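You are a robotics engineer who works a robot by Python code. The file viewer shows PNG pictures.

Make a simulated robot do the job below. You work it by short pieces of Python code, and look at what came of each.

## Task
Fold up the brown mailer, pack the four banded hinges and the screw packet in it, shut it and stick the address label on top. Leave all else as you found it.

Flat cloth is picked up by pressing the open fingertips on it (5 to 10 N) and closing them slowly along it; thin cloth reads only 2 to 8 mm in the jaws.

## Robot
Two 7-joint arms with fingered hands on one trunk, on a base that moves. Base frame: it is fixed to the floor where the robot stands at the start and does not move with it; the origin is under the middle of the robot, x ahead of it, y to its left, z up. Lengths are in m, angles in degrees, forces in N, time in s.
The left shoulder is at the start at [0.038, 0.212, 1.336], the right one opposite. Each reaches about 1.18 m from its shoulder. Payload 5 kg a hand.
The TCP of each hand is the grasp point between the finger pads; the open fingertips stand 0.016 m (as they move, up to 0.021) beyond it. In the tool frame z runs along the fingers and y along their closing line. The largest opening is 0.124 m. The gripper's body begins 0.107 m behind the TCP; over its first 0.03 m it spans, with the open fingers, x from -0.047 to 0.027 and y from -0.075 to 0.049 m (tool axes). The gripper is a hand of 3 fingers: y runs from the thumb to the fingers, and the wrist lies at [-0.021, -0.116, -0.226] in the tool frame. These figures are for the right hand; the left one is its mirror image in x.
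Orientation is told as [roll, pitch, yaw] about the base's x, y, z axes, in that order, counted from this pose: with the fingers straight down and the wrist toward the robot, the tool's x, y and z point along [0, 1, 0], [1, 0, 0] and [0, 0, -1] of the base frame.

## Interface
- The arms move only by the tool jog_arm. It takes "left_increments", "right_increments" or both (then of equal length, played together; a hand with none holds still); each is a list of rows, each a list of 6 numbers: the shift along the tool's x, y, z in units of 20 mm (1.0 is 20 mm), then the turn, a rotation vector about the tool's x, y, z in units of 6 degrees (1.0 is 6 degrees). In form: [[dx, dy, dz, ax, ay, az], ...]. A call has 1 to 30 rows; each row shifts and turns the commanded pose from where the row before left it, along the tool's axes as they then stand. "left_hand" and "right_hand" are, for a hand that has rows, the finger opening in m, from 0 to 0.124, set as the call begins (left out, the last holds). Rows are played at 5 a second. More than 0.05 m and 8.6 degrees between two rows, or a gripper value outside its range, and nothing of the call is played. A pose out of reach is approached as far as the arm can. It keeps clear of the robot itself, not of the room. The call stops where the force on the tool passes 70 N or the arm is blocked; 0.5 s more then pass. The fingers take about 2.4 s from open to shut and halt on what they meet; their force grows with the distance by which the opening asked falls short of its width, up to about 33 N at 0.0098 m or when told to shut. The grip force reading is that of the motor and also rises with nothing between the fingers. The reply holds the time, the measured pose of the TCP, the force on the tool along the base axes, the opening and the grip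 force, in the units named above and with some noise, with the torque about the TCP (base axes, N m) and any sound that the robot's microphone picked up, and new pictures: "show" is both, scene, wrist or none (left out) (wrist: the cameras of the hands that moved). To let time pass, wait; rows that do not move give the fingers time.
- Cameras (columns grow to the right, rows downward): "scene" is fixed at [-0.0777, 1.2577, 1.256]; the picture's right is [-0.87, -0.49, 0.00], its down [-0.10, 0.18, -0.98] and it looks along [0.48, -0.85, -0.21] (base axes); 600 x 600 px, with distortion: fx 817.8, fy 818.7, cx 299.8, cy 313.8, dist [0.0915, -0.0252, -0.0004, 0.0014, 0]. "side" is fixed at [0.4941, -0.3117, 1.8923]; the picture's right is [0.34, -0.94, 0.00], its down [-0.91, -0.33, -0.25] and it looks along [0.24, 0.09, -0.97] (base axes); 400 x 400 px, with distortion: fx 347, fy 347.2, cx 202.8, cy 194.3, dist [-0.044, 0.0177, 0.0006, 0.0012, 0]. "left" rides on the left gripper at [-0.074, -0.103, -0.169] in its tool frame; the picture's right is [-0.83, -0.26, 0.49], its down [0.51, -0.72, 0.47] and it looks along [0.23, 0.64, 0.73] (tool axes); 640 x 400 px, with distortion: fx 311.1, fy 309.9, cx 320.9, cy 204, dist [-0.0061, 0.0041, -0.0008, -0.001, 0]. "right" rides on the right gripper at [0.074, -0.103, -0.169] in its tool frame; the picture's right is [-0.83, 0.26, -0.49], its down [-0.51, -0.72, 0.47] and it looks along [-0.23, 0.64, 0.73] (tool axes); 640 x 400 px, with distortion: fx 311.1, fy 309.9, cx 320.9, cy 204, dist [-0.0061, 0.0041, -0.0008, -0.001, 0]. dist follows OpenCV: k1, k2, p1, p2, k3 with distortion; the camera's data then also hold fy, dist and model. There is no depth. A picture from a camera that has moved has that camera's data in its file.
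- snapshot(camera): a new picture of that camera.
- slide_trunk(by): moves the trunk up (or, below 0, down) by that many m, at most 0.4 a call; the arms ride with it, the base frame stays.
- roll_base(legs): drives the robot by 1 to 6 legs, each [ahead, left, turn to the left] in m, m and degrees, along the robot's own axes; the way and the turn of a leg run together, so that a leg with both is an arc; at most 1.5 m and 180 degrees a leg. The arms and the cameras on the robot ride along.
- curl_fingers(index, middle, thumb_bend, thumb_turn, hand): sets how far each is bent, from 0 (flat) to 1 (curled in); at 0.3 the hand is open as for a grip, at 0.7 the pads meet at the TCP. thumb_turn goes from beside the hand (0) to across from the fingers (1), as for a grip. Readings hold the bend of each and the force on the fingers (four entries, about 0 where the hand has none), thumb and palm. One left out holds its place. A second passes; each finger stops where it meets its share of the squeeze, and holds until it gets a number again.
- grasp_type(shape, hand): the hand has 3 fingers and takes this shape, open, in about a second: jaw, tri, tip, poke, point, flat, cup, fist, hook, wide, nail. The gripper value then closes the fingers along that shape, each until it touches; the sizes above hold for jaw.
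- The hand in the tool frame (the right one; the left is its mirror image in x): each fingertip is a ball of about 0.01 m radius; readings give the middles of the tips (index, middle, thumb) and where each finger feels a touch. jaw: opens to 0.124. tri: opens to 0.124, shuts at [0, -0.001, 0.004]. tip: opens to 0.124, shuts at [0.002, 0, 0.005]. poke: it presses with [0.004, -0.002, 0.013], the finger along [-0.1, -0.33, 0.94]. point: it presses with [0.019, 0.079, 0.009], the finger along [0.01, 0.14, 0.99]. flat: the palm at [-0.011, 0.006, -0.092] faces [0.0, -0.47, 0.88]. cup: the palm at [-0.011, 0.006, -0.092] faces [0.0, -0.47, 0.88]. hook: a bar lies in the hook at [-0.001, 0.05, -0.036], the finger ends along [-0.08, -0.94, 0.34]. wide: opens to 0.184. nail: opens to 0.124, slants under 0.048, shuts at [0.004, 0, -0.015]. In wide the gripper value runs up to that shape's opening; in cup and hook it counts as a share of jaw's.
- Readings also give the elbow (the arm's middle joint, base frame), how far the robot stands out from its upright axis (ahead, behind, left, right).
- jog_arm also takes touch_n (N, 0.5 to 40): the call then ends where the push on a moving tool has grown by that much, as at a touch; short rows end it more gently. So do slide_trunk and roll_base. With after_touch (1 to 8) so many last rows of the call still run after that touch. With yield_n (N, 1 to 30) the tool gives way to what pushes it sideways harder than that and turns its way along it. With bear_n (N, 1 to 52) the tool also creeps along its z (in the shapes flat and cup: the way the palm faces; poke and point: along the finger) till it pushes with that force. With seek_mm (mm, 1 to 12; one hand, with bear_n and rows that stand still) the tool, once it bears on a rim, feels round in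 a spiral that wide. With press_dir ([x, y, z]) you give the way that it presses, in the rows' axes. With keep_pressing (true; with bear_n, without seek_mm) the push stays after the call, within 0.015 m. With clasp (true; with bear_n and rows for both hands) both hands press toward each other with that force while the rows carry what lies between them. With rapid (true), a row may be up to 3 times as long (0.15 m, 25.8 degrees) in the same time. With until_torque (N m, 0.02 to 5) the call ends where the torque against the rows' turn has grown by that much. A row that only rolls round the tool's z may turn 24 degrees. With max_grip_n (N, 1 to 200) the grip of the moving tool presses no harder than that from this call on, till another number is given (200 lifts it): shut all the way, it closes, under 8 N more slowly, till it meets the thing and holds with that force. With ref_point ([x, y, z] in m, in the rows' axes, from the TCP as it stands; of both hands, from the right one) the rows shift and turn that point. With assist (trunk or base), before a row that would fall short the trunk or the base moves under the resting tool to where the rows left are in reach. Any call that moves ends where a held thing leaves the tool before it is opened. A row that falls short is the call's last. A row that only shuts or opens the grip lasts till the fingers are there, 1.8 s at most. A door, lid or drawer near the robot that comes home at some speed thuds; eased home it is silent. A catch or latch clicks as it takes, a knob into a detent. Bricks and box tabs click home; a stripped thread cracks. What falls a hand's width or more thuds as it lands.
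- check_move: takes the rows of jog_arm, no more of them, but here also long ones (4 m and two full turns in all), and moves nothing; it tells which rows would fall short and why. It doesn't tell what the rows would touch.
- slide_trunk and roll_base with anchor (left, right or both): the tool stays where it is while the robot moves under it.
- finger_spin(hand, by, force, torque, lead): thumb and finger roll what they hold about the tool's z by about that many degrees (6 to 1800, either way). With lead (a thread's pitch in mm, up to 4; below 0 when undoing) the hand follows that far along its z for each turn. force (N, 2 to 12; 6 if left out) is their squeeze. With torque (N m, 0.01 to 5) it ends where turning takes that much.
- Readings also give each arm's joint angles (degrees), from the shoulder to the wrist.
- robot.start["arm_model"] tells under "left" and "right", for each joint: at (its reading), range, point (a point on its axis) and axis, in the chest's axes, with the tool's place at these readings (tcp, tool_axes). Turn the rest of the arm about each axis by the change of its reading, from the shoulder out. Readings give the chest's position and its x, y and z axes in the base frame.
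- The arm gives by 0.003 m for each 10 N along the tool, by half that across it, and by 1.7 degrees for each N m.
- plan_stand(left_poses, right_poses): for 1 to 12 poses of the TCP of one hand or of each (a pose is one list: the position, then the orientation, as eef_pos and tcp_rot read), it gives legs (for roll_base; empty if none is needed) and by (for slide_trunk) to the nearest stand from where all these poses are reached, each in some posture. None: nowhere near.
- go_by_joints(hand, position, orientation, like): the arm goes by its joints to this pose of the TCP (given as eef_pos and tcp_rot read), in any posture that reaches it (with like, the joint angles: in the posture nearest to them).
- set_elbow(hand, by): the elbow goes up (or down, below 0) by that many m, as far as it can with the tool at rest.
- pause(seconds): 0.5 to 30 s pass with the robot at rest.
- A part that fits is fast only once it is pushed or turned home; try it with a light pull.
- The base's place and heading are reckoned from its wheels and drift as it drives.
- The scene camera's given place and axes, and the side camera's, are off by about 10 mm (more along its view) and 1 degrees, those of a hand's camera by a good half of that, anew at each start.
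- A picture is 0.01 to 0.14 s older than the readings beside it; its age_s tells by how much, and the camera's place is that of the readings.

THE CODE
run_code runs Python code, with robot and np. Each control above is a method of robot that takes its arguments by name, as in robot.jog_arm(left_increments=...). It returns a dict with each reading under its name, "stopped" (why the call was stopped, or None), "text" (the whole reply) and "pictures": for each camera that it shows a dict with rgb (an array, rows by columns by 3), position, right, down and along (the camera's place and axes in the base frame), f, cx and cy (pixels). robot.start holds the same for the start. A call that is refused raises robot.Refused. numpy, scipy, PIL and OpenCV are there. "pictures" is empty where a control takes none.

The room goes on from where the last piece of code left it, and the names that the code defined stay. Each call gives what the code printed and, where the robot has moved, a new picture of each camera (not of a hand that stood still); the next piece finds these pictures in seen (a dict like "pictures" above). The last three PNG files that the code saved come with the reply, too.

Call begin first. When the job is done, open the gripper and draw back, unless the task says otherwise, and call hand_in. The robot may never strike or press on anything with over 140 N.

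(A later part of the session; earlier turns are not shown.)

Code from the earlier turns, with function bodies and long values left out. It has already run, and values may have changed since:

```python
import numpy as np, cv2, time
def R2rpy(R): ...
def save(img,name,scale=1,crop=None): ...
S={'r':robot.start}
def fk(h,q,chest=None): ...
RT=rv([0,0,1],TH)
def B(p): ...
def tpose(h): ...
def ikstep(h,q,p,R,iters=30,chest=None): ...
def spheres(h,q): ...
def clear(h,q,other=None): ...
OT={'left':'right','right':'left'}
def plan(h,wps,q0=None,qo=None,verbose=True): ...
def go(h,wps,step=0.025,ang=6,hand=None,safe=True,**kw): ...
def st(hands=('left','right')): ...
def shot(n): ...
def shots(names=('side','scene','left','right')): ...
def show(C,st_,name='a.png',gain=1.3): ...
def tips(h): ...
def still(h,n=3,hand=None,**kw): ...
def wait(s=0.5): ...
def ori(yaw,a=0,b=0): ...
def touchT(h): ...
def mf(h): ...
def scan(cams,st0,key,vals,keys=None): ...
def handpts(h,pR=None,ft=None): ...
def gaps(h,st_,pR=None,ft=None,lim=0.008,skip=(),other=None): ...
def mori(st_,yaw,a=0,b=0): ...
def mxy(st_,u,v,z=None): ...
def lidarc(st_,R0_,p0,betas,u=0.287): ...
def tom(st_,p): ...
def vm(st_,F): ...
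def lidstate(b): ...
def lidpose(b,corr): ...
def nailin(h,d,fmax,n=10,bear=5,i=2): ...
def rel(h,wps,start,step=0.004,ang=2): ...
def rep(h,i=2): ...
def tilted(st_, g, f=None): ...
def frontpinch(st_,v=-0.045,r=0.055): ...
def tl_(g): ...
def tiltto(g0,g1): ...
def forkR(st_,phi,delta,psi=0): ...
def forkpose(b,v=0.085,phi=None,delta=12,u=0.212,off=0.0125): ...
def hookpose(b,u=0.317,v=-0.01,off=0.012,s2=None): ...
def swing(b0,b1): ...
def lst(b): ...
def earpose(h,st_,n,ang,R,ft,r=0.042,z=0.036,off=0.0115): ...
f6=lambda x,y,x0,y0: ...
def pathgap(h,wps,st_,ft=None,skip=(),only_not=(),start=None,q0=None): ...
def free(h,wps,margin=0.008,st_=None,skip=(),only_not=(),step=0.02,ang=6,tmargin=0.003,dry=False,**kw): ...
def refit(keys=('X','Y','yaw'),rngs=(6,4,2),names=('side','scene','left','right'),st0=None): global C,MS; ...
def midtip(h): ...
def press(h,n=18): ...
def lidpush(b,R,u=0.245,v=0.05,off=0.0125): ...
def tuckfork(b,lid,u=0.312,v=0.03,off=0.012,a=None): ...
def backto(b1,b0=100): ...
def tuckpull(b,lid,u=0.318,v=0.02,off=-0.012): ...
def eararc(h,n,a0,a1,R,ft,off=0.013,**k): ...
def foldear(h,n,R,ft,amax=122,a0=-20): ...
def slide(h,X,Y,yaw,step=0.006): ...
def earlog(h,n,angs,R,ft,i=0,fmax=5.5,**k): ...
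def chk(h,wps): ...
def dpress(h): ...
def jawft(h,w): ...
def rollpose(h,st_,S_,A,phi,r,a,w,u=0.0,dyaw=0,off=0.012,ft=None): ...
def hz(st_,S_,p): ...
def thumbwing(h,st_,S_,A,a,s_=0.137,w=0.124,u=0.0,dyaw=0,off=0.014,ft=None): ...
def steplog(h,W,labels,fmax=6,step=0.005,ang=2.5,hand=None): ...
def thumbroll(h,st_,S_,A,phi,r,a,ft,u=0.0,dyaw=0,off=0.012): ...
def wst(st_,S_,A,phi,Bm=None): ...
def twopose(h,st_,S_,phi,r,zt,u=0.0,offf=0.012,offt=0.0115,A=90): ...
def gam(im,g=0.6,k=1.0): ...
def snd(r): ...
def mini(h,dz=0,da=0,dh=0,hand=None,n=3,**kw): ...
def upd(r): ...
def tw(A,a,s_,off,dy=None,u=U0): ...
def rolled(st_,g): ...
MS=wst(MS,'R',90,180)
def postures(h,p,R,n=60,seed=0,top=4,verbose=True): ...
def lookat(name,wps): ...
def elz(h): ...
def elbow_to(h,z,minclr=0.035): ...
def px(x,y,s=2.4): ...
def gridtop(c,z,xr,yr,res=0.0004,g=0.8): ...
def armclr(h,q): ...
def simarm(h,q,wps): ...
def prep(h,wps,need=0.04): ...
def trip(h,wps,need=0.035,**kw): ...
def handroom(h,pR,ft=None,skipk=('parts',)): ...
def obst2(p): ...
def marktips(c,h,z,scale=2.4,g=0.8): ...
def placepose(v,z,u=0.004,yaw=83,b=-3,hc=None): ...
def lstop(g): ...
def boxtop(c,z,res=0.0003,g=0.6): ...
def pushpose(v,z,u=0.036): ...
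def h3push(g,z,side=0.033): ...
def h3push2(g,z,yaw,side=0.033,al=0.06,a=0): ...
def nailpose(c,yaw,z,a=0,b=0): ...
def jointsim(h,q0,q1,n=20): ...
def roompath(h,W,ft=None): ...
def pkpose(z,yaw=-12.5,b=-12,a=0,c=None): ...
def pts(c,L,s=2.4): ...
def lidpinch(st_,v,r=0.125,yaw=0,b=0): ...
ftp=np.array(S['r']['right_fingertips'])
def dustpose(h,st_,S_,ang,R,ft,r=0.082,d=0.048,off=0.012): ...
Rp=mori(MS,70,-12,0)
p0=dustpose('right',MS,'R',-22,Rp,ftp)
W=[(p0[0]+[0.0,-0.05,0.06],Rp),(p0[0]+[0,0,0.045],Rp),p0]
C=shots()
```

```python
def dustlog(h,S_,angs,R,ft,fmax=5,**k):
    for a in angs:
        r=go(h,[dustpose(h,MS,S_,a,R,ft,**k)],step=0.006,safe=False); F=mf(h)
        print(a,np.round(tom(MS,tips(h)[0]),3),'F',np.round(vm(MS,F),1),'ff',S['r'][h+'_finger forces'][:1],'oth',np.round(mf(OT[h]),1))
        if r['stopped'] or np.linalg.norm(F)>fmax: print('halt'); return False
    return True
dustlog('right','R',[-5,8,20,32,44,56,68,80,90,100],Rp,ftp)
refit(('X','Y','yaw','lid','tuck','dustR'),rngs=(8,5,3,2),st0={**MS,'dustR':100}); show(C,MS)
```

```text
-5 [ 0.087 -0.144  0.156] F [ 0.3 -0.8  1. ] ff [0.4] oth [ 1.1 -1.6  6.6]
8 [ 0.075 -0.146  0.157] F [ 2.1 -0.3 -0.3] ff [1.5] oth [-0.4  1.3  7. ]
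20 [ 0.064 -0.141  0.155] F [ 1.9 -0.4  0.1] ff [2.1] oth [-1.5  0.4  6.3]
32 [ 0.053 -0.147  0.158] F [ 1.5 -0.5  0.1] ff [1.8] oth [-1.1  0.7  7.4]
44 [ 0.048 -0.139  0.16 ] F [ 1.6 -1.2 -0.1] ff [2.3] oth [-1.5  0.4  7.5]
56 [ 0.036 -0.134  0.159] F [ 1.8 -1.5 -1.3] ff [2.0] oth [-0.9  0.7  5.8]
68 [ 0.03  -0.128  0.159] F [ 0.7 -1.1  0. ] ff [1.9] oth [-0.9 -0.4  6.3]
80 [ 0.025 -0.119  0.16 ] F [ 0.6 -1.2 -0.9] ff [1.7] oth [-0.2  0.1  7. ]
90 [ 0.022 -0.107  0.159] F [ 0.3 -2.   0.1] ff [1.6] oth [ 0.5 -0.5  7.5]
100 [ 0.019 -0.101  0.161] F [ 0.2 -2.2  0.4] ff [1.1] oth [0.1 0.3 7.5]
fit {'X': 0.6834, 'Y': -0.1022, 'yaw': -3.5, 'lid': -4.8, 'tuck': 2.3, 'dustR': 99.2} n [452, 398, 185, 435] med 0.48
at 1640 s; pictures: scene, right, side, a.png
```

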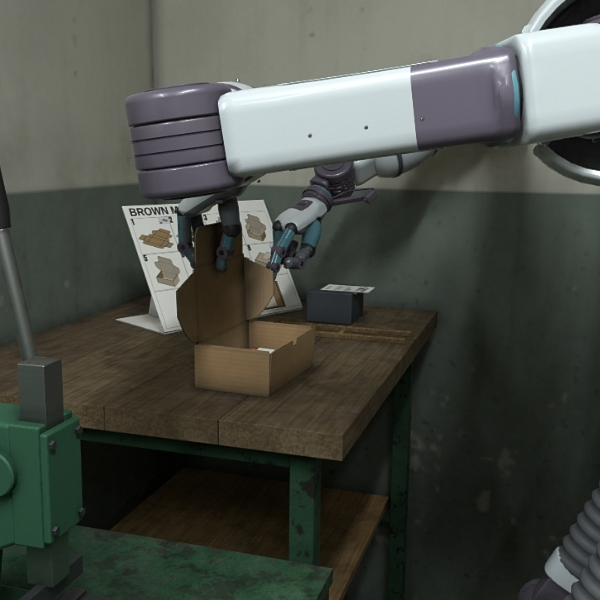

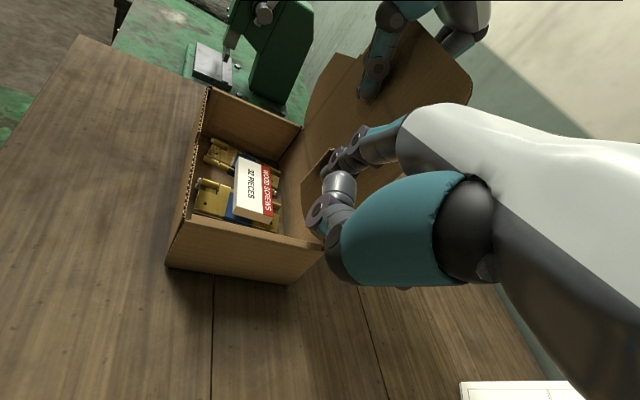

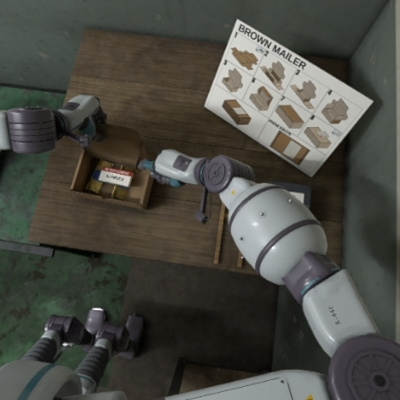

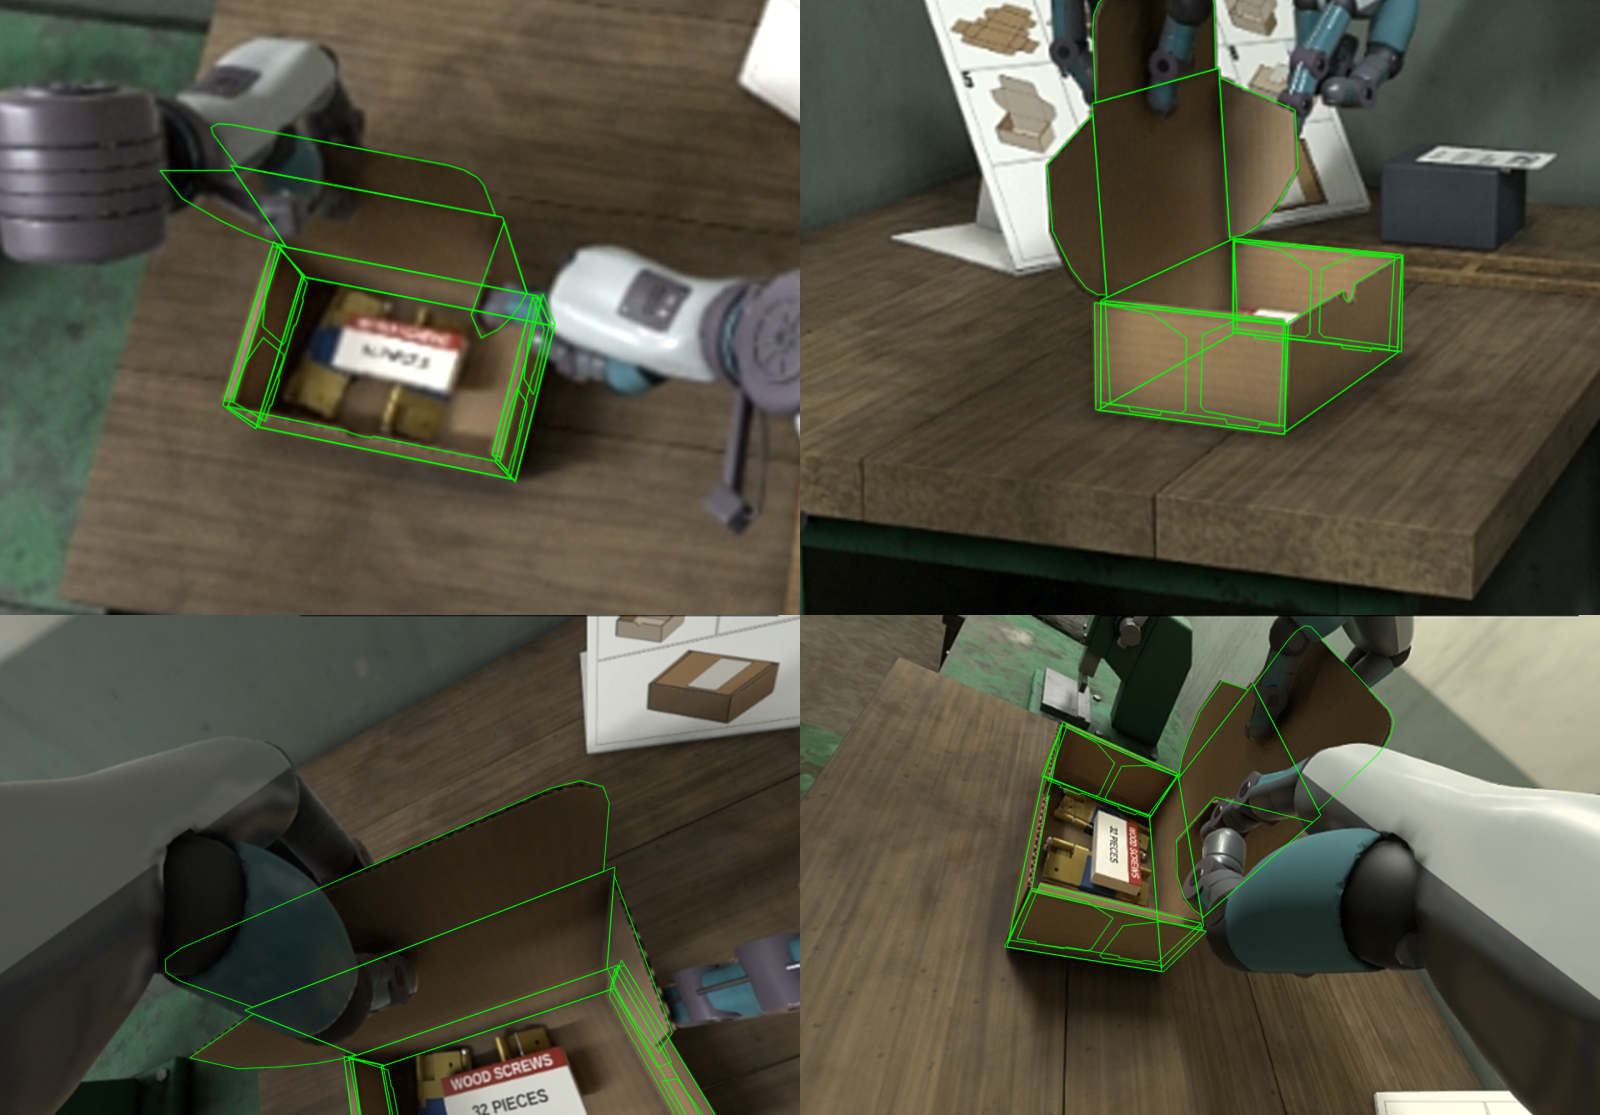

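```python
dustlog('right','R',[107,114],Rp,ftp,d=0.044)
refit(('dustR',),rngs=(6,4,2),st0={**MS,'dustR':113})
r=go('right',[dustpose('right',MS,'R',a,Rp,ftp,d=0.046) for a in (100,85,70,55)],step=0.008,safe=False); wait(1)
C=shots(); MS=scan(list(C.values()),MS,'dustR',np.arange(60,101,8)); show(C,MS)
```

```text
107 [ 0.027 -0.096  0.159] F [-1.1 -1.3 -0.7] ff [1.6] oth [0.6 0.1 5.7]
114 [ 0.027 -0.091  0.162] F [-0.3 -2.3 -0.3] ff [1.9] oth [0.6 1.9 8.5]
fit {'dustR': 112.8} n [429, 403, 195, 453] med 0.54
scan dustR best 68 [42, 49, 47, 21, 5, 0]
at 1644 s; pictures: scene, right, side, a.png
```

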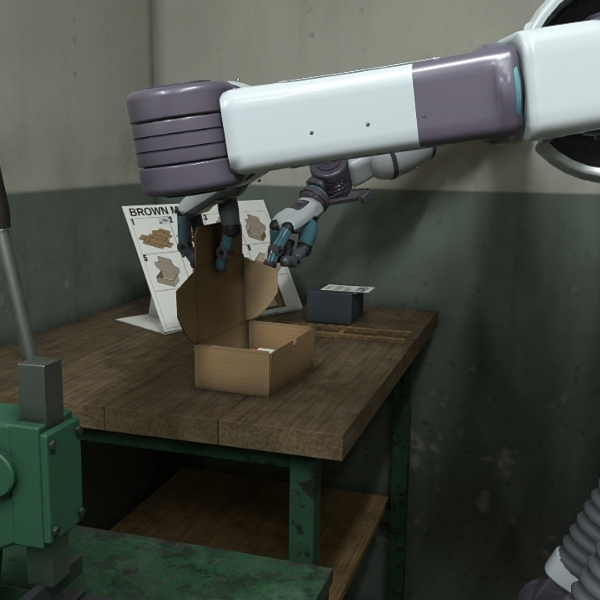

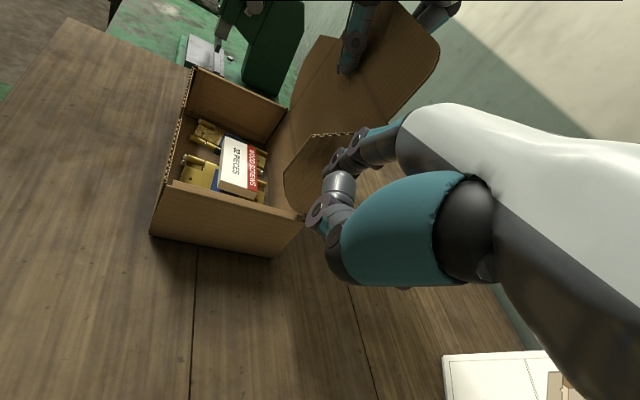

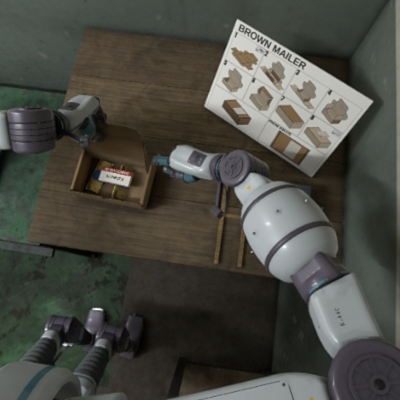

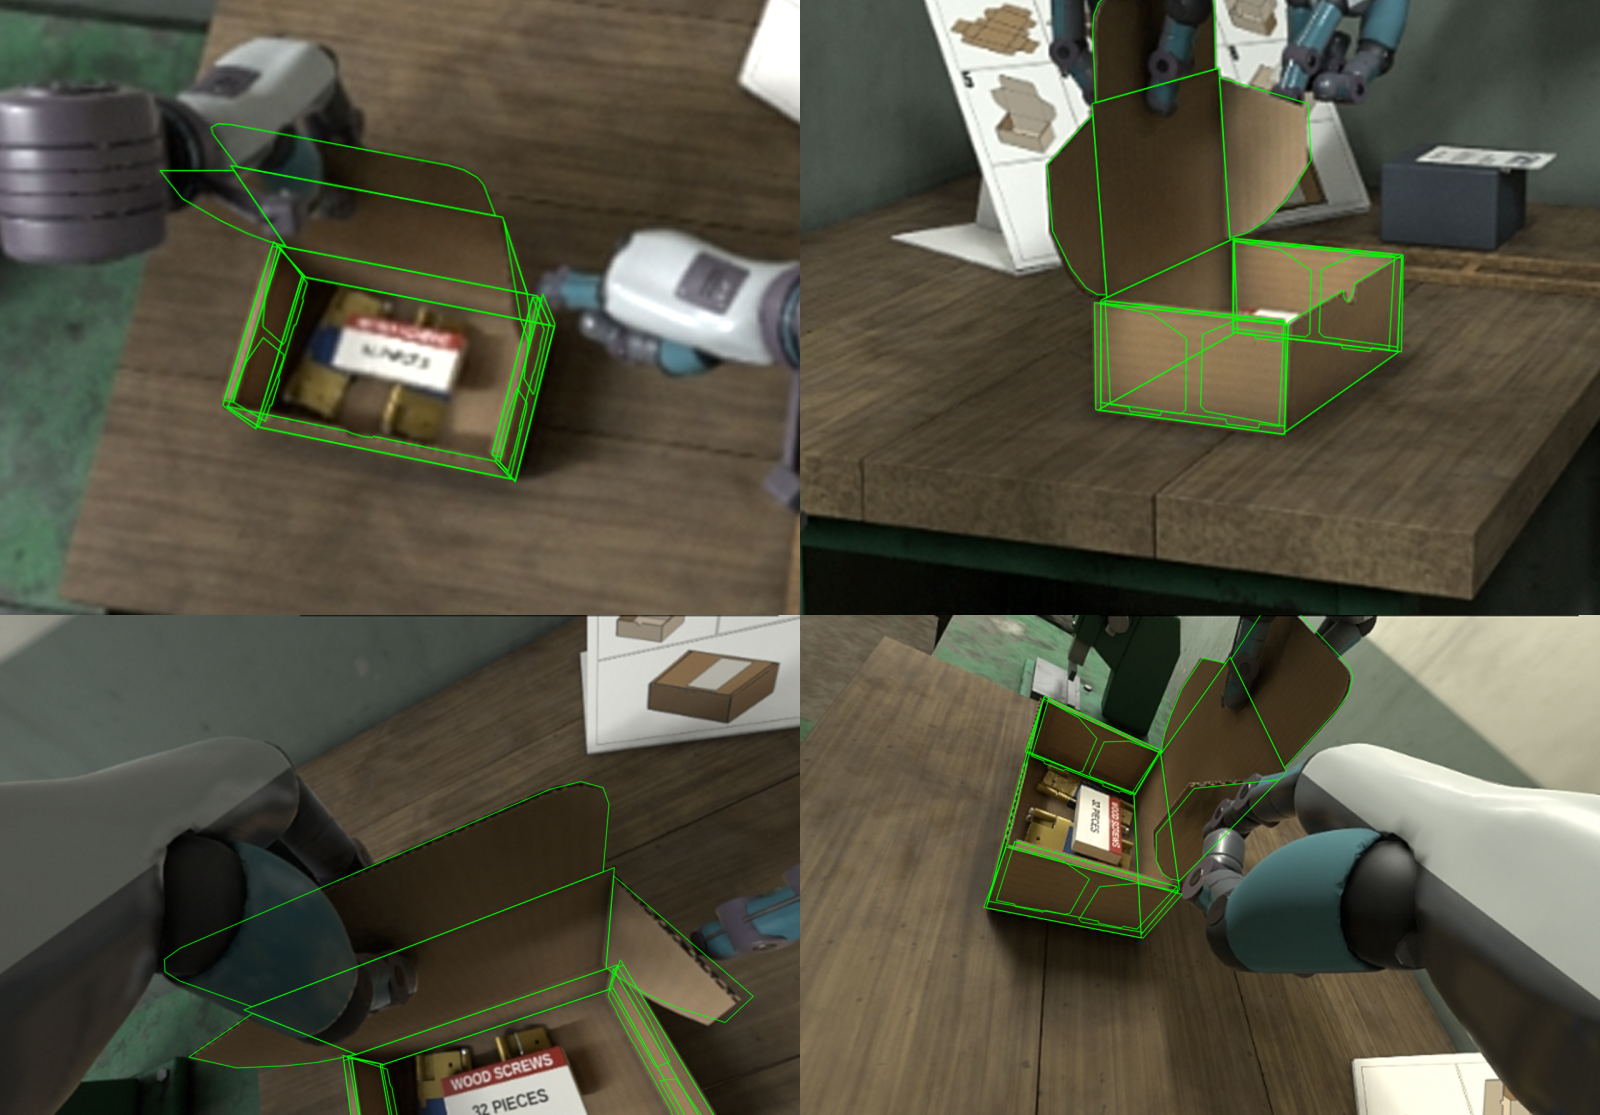

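```python
refit(('dustR',),rngs=(8,5,3,2),st0={**MS,'dustR':73})
r=go('right',[dustpose('right',MS,'R',a,Rp,ftp,d=0.044) for a in (70,85,100,112)],step=0.008,safe=False)
dustlog('right','R',[120,128],Rp,ftp,d=0.044)
refit(('dustR',),rngs=(6,4,2),st0={**MS,'dustR':127})
r=go('right',[dustpose('right',MS,'R',a,Rp,ftp,d=0.046) for a in (115,100,85,65)],step=0.008,safe=False); wait(1)
refit(('X','Y','yaw','lid','dustR'),rngs=(8,5,3,2),st0={**MS,'dustR':87}); show(C,MS)
```

```text
fit {'dustR': 72.5} n [507, 401, 222, 432] med 0.50
120 [ 0.026 -0.085  0.16 ] F [-0.4 -2.2 -0.5] ff [1.4] oth [1.9 2.  6.7]
128 [ 0.029 -0.08   0.16 ] F [-0.3 -1.7  1.1] ff [2.2] oth [0.7 0.5 7.5]
fit {'dustR': 127.5} n [437, 404, 205, 444] med 0.52
fit {'X': 0.6842, 'Y': -0.1017, 'yaw': -3.2, 'lid': -4.7, 'dustR': 84.4} n [490, 402, 247, 448] med 0.52
at 1651 s; pictures: scene, right, side, a.png
```

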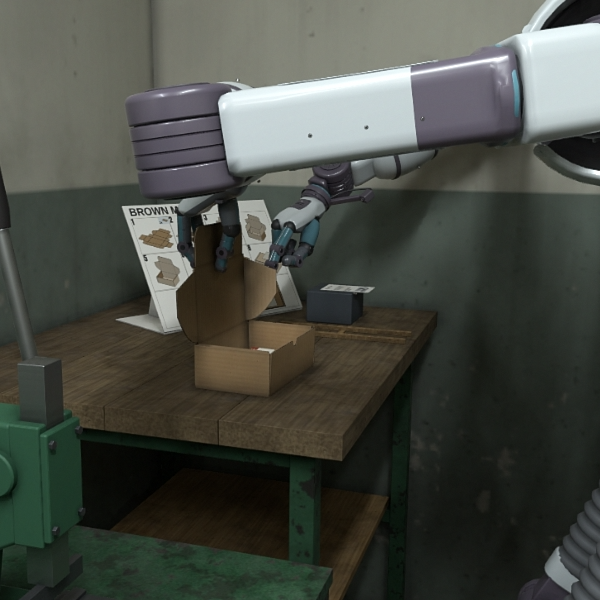

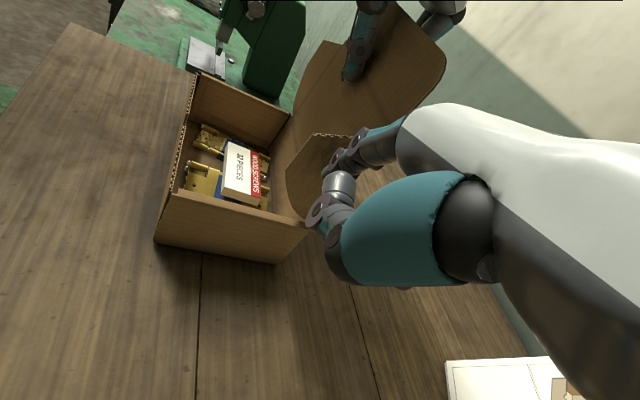

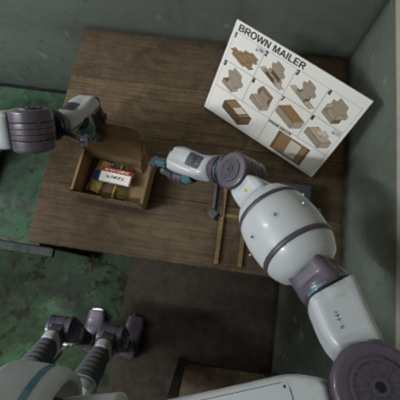

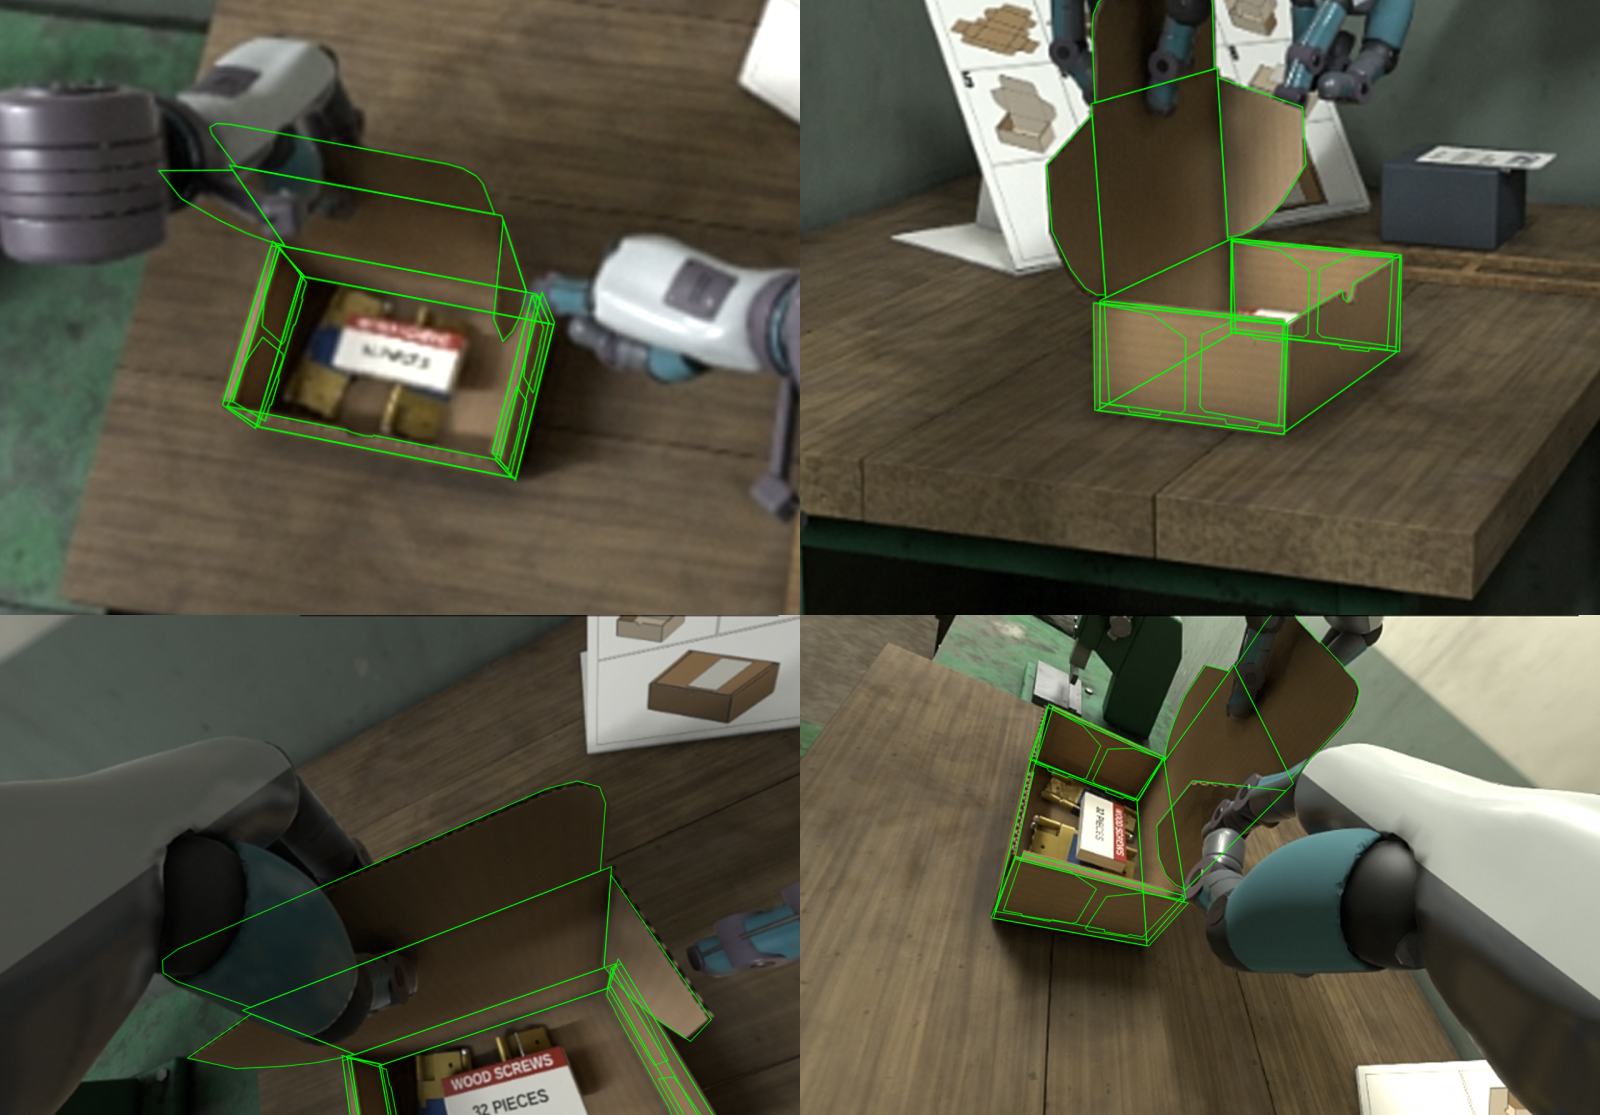

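```python
r=go('right',[dustpose('right',MS,'R',a,Rp,ftp,d=0.044) for a in (80,95,110,122)],step=0.008,safe=False)
dustlog('right','R',[129,134],Rp,ftp,d=0.044)
r=go('right',[dustpose('right',MS,'R',a,Rp,ftp,d=0.046) for a in (120,105,90,70)],step=0.008,safe=False); wait(1)
refit(('dustR',),rngs=(6,4,3,2),st0={**MS,'dustR':89})
p,R=tpose('right'); trip('right',[(p+[-0.02,-0.06,0.07],R)],margin=0.002,step=0.02)
upd(robot.grasp_type(shape='jaw',hand='right')); still('right',3,hand=0.04)
# release the left pinch
p,R=tpose('left'); r=go('left',[(p+[0,0,0.0015],R)],step=0.003,safe=False); still('left',6,hand=0.04); st()
refit(('X','Y','yaw','lid','tuck','dustR','dustL'),rngs=(5,3,2))
free('left',[lidpinch(MS,0.02,r=0.24,b=-8)],margin=0.004,step=0.015)
trip('left',[(np.array([0.70,0.12,1.15]),ori(-40,0,-8))],step=0.025,ang=5)
upd(robot.grasp_type(shape='point',hand='left')); wait(1.5); ftpl=np.array(S['r']['left_fingertips']); print(ftpl)
refit(('X','Y','yaw','lid','tuck','dustR','dustL'),rngs=(5,3,2)); show(C,MS)
for v,b in ((-0.02,0),(-0.02,8)):
    pR=lidpinch(MS,v,r=0.118,b=b); print(v,b,gaps('right',MS,pR,lim=0.012)); postures('right',*pR,n=20,top=2)
```

```text
129 [ 0.03  -0.078  0.158] F [-0.5 -1.7  0.3] ff [2.1] oth [ 1.8 -0.4  7.4]
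134 [ 0.03  -0.075  0.16 ] F [-1.5 -0.8 -0.2] ff [2.1] oth [1.2 1.4 5.7]
fit {'dustR': 93.2} n [492, 403, 215, 444] med 0.54
t=1667.1 stop=None
  L p=[ 0.7616 -0.0897  1.0494] rpy=[-8.3  3.4  0.2] F=[ 0.1 -0.1 -0.2] w=0.0408 g=0.0 ff=[0.0, 0.1, 0.0, 0.0, 0.0, 0.0] el=[0.58 0.4  1.26] q=[96, 26, -86, 111, 48, -83, 89]
  R p=[ 0.6785 -0.3624  1.0673] rpy=[ -0.1 -11.8  65.9] F=[-0.1  0.1 -0. ] w=0.0402 g=0.1 ff=[0.0, 0.0, 0.0, 0.1, 0.0, 0.0] el=[ 0.24 -0.67  1.38] q=[-30, 100, 33, 110, -44, 43, 115]
fit {'X': 0.6845, 'Y': -0.1024, 'yaw': -3.4, 'lid': -4.9, 'tuck': 2.9, 'dustR': 92.9, 'dustL': 0.6} n [502, 400, 202, 454] med 0.54
[[-0.019   0.0781  0.0002]
 [ 0.0139 -0.0088 -0.0687]
 [-0.023   0.037  -0.0331]]
fit {'X': 0.6845, 'Y': -0.1031, 'yaw': -3.8, 'lid': -4.9, 'tuck': 3.2, 'dustR': 94.7, 'dustL': 0.8} n [500, 391, 438, 447] med 0.50
-0.02 0 {}
  clr 0.112 ('upper', 'rack') marg 24 q=[87, 49, -74, 120, 48, -88, 72] el=[ 0.47 -0.54  1.23]
  clr 0.119 ('upper', 'rack') marg 7 q=[-46, 140, 48, 120, -120, 57, -86] el=[ 0.49 -0.5   1.49]
-0.02 8 {}
  clr 0.106 ('upper', 'rack') marg 23 q=[88, 53, -76, 121, 51, -78, 75] el=[ 0.45 -0.56  1.24]
  clr 0.113 ('upper', 'rack') marg 13 q=[-49, 134, 52, 121, -122, 53, -85] el=[ 0.47 -0.53  1.46]
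at 1675 s; pictures: scene, right, left, side, a.png
```

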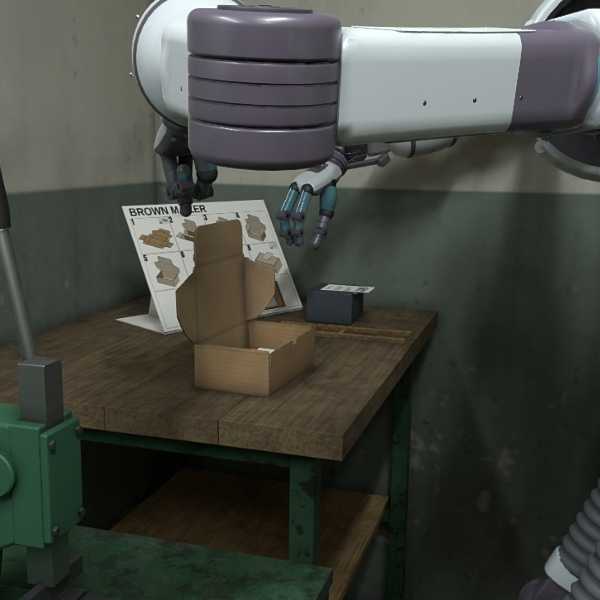

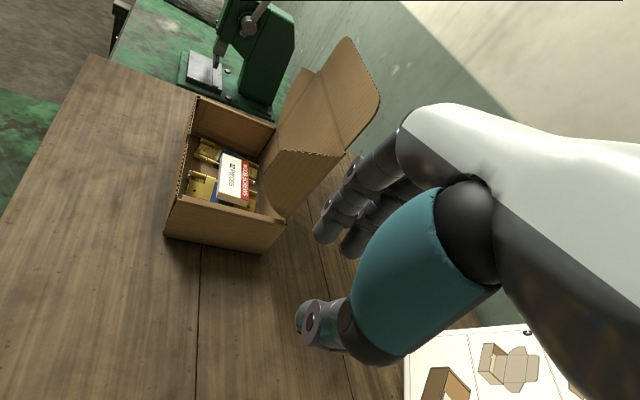

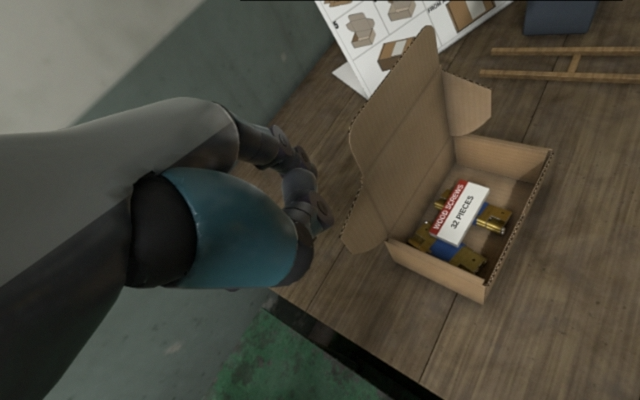

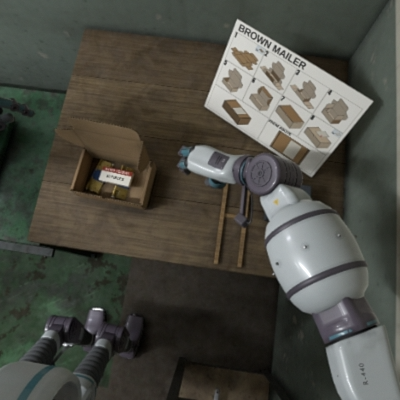

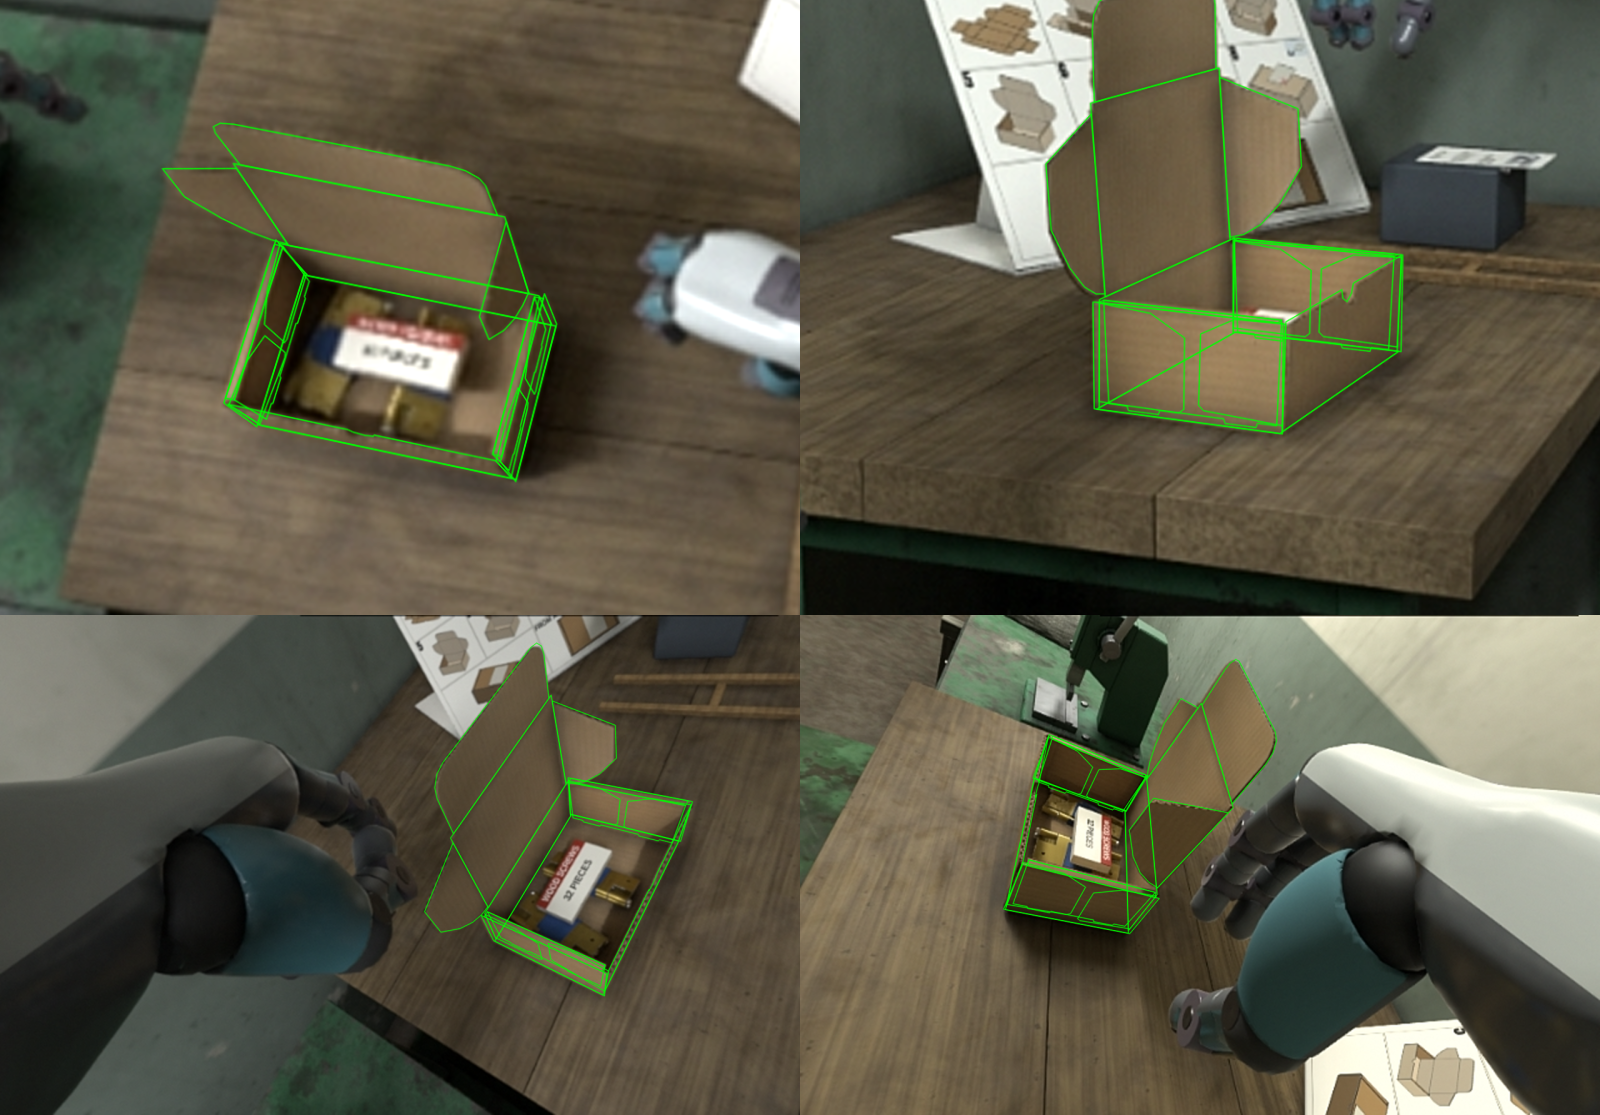

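```python
q0=S['r']['right_joint angles']
for b in (10,25,40):
    W=[(np.array([0.72,-0.26,1.17]),ori(30,0,b)),lidpinch(MS,-0.02,r=0.24,b=b),lidpinch(MS,-0.02,r=0.118,b=b)]
    print(b,gaps('right',MS,W[-1],lim=0.012,ft=jawft('right',0.002)),gaps('right',MS,W[-1],lim=0.012)); plan('right',W)
out=postures('right',*lidpinch(MS,-0.02,r=0.24,b=15),n=40,top=5)
```

```text
10 {'lid': ('idxtip', 0), 'tuck': ('thb2', 4)} {}
plan right: err 0.3160 room 0.061 ('upper', 'rack') other 0.335 ('palm', 'palm') jmarg 2(j7) q=[-24, 134, -3, 118, -24, -10, 170] elbow=[ 0.38 -0.55  1.56]
25 {'lid': ('idxtip', 0), 'tuck': ('idxtip', 2)} {'tuck': ('palm', 8)}
plan right: err 0.1300 room 0.062 ('upper', 'rack') other 0.291 ('cam', 'palm') jmarg 2(j7) q=[-29, 141, 10, 123, -6, -15, 170] elbow=[ 0.43 -0.5   1.58]
40 {'lid': ('midtip', 0), 'tuck': ('idxtip', 1)} {'tuck': ('palm', 7)}
plan right: err 0.0000 room 0.062 ('upper', 'rack') other 0.257 ('cam', 'palm') jmarg 0(j7) q=[-36, 135, 24, 121, -1, -14, 168] elbow=[ 0.44 -0.53  1.52]
  clr 0.111 ('upper', 'rack') marg 19 q=[73, 44, -40, 120, 55, -96, 64] el=[ 0.46 -0.52  1.16]
  clr 0.102 ('upper', 'rack') marg 14 q=[-32, 133, 46, 120, -104, 45, -93] el=[ 0.42 -0.54  1.55]
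  clr 0.114 ('upper', 'rack') marg 15 q=[68, 40, -34, 120, 52, -100, 60] el=[ 0.46 -0.49  1.12]
  clr 0.105 ('upper', 'rack') marg 6 q=[-23, 141, 33, 120, 78, -34, 91] el=[ 0.41 -0.49  1.61]
  clr 0.105 ('upper', 'rack') marg 5 q=[-22, 142, 32, 120, 78, -33, 92] el=[ 0.41 -0.49  1.62]
at 1675 s; pictures: none, as the robot has not moved
```

```python
def jointsim2(h,q0,q1,n=30):
    c=(9,); zmin=9; dev=0; t0=fk(h,q0)[0]; t1=fk(h,q1)[0]; cg=(9,); oth=spheres(OT[h],S['r'][OT[h]+'_joint angles']); co=9
    for s in np.linspace(0,1,n):
        q=np.array(q0)*(1-s)+np.array(q1)*s; t,T,_,_=fk(h,q); a,b=clear(h,q,oth); c=min(c,a); co=min(co,b[0]); zmin=min(zmin,t[2]); dev=max(dev,np.linalg.norm(t-(t0*(1-s)+t1*s)))
        for k,v in gaps(h,MS,(RT.T@t,RT.T@T),lim=0.15).items(): cg=min(cg,(v[1]/1000,k))
    return dict(room=(round(c[0],3),)+c[1:],other=round(co,3),zmin=round(zmin,3),dev=round(dev,3),card=cg)
q0=np.array(S['r']['right_joint angles'],float)
for pa,Ra,pb,Rb in [((0.68,-0.38,1.17),ori(60,-5,0),(0.70,-0.34,1.17),ori(20,0,10)),((0.72,-0.40,1.2),ori(60,-5,0),(0.72,-0.36,1.2),ori(45,0,10)),((0.72,-0.40,1.2),ori(60,-5,0),(0.72,-0.36,1.2),ori(0,0,15))]:
    qa=simarm('right',q0,[(np.array(pa),Ra)]); qb,e=ikstep('right',np.array([80,50,-65,118,50,-85,70.]),B(pb),RT@Rb,iters=80)
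    print(np.round(qa[3]),round(qa[0],3),np.round(qb),round(e,4),jointsim2('right',qa[3],qb))
    print('   then',np.round(simarm('right',qb,[lidpinch(MS,-0.02,r=0.24,b=8),lidpinch(MS,-0.02,r=0.118,b=8)])[:3],3))
```

```text
[-16.  99.  33. 112. -55.  54. 137.] 0.056 [ 80.  81. -54. 120.  88. -62.  22.] 0.0001 {'room': (np.float64(0.045), 'upper', 'rack'), 'other': np.float64(0.419), 'zmin': np.float64(1.17), 'dev': np.float64(0.224), 'card': (0.128, 'tuck')}
   then [ 0.061  0.    24.525]
[-18. 105.  35. 104. -48.  55. 132.] 0.058 [ 82.  75. -51. 106. 106. -73. -13.] 0.0 {'room': (np.float64(0.045), 'upper', 'rack'), 'other': np.float64(0.429), 'zmin': np.float64(1.195), 'dev': np.float64(0.276), 'card': (9,)}
   then [ 0.07   0.    25.603]
[-18. 105.  35. 104. -48.  55. 132.] 0.058 [ 80.  81. -51. 120.  80. -65.  44.] 0.0 {'room': (np.float64(0.044), 'upper', 'rack'), 'other': np.float64(0.435), 'zmin': np.float64(1.2), 'dev': np.float64(0.225), 'card': (9,)}
   then [ 0.06  0.   23.89]
at 1675 s; pictures: none, as the robot has not moved
```

```python
trip('right',[(np.array([0.68,-0.38,1.17]),ori(60,-5,0))],step=0.025,ang=5)
qa=np.array(S['r']['right_joint angles'],float); qb,e=ikstep('right',np.array([80,50,-65,118,50,-85,70.]),B((0.70,-0.34,1.17)),RT@ori(20,0,10),iters=80)
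def jointgo(h,qb,n=3):
    qa=np.array(S['r'][h+'_joint angles'],float)
    for k in range(1,n+1):
        q=qa+(qb-qa)*k/n; t,T,_,_=fk(h,q); js=jointsim2(h,S['r'][h+'_joint angles'],q,10); assert js['room'][0]>0.035 and js['other']>0.03,js
        r=upd(robot.go_by_joints(hand=h,position=t.tolist(),orientation=[float(x) for x in R2rpy(T)],like=q.tolist()))
        print(np.round(q).astype(int).tolist(),'->',np.round(r[h+'_joint angles']).astype(int).tolist(),np.round(tpose(h)[0],3),np.round(RT.T@np.array(r[h+'_elbow']),2),r['stopped'],[k_ for k_ in r if 'leant' in k_])
        assert not r['stopped'] and np.abs(np.array(r[h+'_joint angles'])-q).max()<25
jointgo('right',qb)
```

```text
[17, 93, 3, 114, -7, 15, 98] -> [9, 92, 11, 114, -13, 15, 103] [ 0.778 -0.361  1.338] [ 0.18 -0.68  1.36] None []
[48, 87, -25, 117, 40, -24, 60] -> [46, 87, -22, 117, 41, -24, 59] [ 0.826 -0.436  1.303] [ 0.19 -0.69  1.32] None []
[80, 81, -54, 120, 88, -63, 22] -> [74, 81, -49, 120, 88, -63, 21] [ 0.7   -0.341  1.164] [ 0.25 -0.67  1.3 ] None []
at 1685 s; pictures: scene, right, side
```

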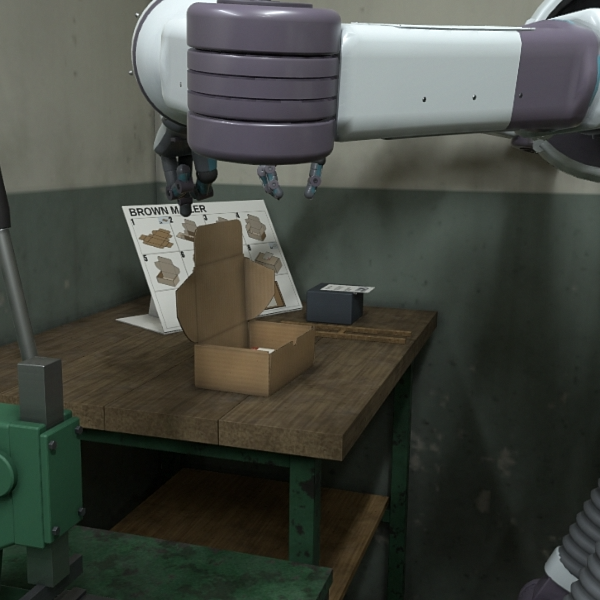

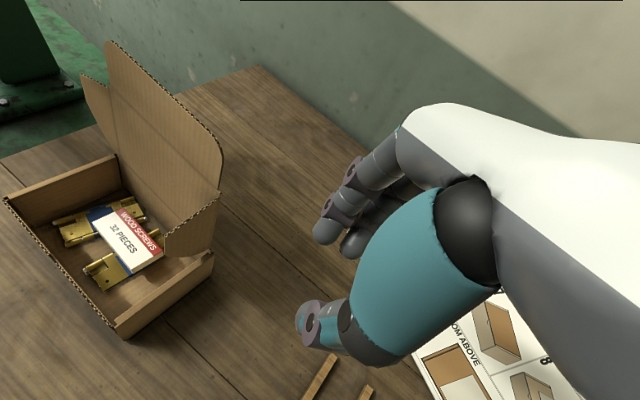

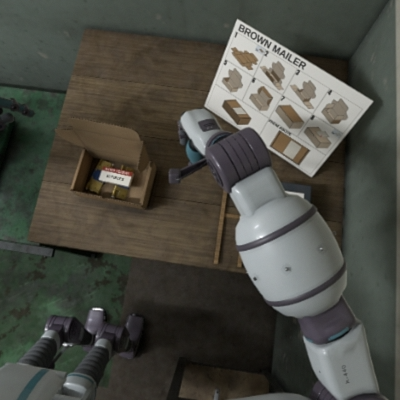

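```python
trip('right',[lidpinch(MS,-0.02,r=0.25,b=6)],step=0.025,ang=5)
refit(('X','Y','yaw','lid','tuck','dustR','dustL'),rngs=(4,3,2))
free('right',[lidpinch(MS,-0.02,r=0.16,b=6)],margin=0.006,step=0.012)
r=go('right',[lidpinch(MS,-0.02,r=0.118,b=6)],step=0.005,touch_n=2.5); assert not r['stopped']
still('right',8,hand=0.0,max_grip_n=25)
still('right',5,bear_n=7,press_dir=dpress('right'),keep_pressing=True); st(('right',))
refit(('X','Y','yaw','lid','tuck','dustR','dustL'),rngs=(8,5,3,2)); show(C,MS)
Rl=mori(MS,-70,-12,0); oth=handpts('right')
for ang in (-22,0,30,60,90,110,134):
    pR=dustpose('left',MS,'L',ang,Rl,ftpl,d=0.045); print('  ',ang,np.round(tom(MS,pR[0]+pR[1]@ftpl[0]),3),gaps('left',{**MS,'dustL':max(ang,0)},pR,ft=ftpl,lim=0.012,other=oth))
p0=dustpose('left',MS,'L',-22,Rl,ftpl,d=0.045)
W=[(p0[0]+[0.0,0.05,0.07],Rl),(p0[0]+[0,0,0.045],Rl),p0]
plan('left',W+[dustpose('left',MS,'L',a,Rl,ftpl,d=0.045) for a in (30,60,90,134)])
```

```text
fit {'X': 0.6841, 'Y': -0.1017, 'yaw': -3.6, 'lid': -4.0, 'tuck': -0.6, 'dustR': 96.5, 'dustL': -1.6} n [289, 388, 443, 274] med 0.54
t=1696.9 stop=None
  R p=[ 0.7562 -0.1279  1.0472] rpy=[ 6.3  3.1 -3.8] F=[0.4 0.  5.5] w=0.0002 g=25.0 ff=[17.0, 6.8, 0.0, 0.0, 23.1, 0.0] el=[ 0.44 -0.55  1.19] q=[78, 50, -64, 122, 47, -85, 71]
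  extra: {'right_still pressing with': 7, 'right_touch': [[0.0099, -0.0012, 0.0048], [-0.0161, -0.0006, 0.0039], [0.0, -0.0044, 0.0033]]}
fit {'X': 0.6841, 'Y': -0.1021, 'yaw': -3.9, 'lid': -3.0, 'tuck': 1.7, 'dustR': 96.4, 'dustL': -0.3} n [160, 380, 427, 232] med 0.48
   -22 [0.096 0.134 0.156] {'dustL': ('thbtip', 8)}
   0 [0.08  0.142 0.157] {'dustL': ('idx1', -2)}
   30 [0.056 0.142 0.158] {'dustL': ('idx2', -1)}
   60 [0.035 0.13  0.159] {'dustL': ('idx2', -1)}
   90 [0.023 0.109 0.159] {'dustL': ('idx2', -1)}
   110 [0.022 0.093 0.159] {'dustL': ('idx2', -1)}
   134 [0.027 0.074 0.159] {'dustL': ('idx2', 0)}
plan left: err 0.0002 room 0.020 ('fore', 'lever') other 0.132 ('palm', 'cam') jmarg 25(j4) q=[83, 52, -79, 113, 90, -42, -21] elbow=[0.44 0.57 1.21]
at 1697 s; pictures: scene, right, side, a.png
```

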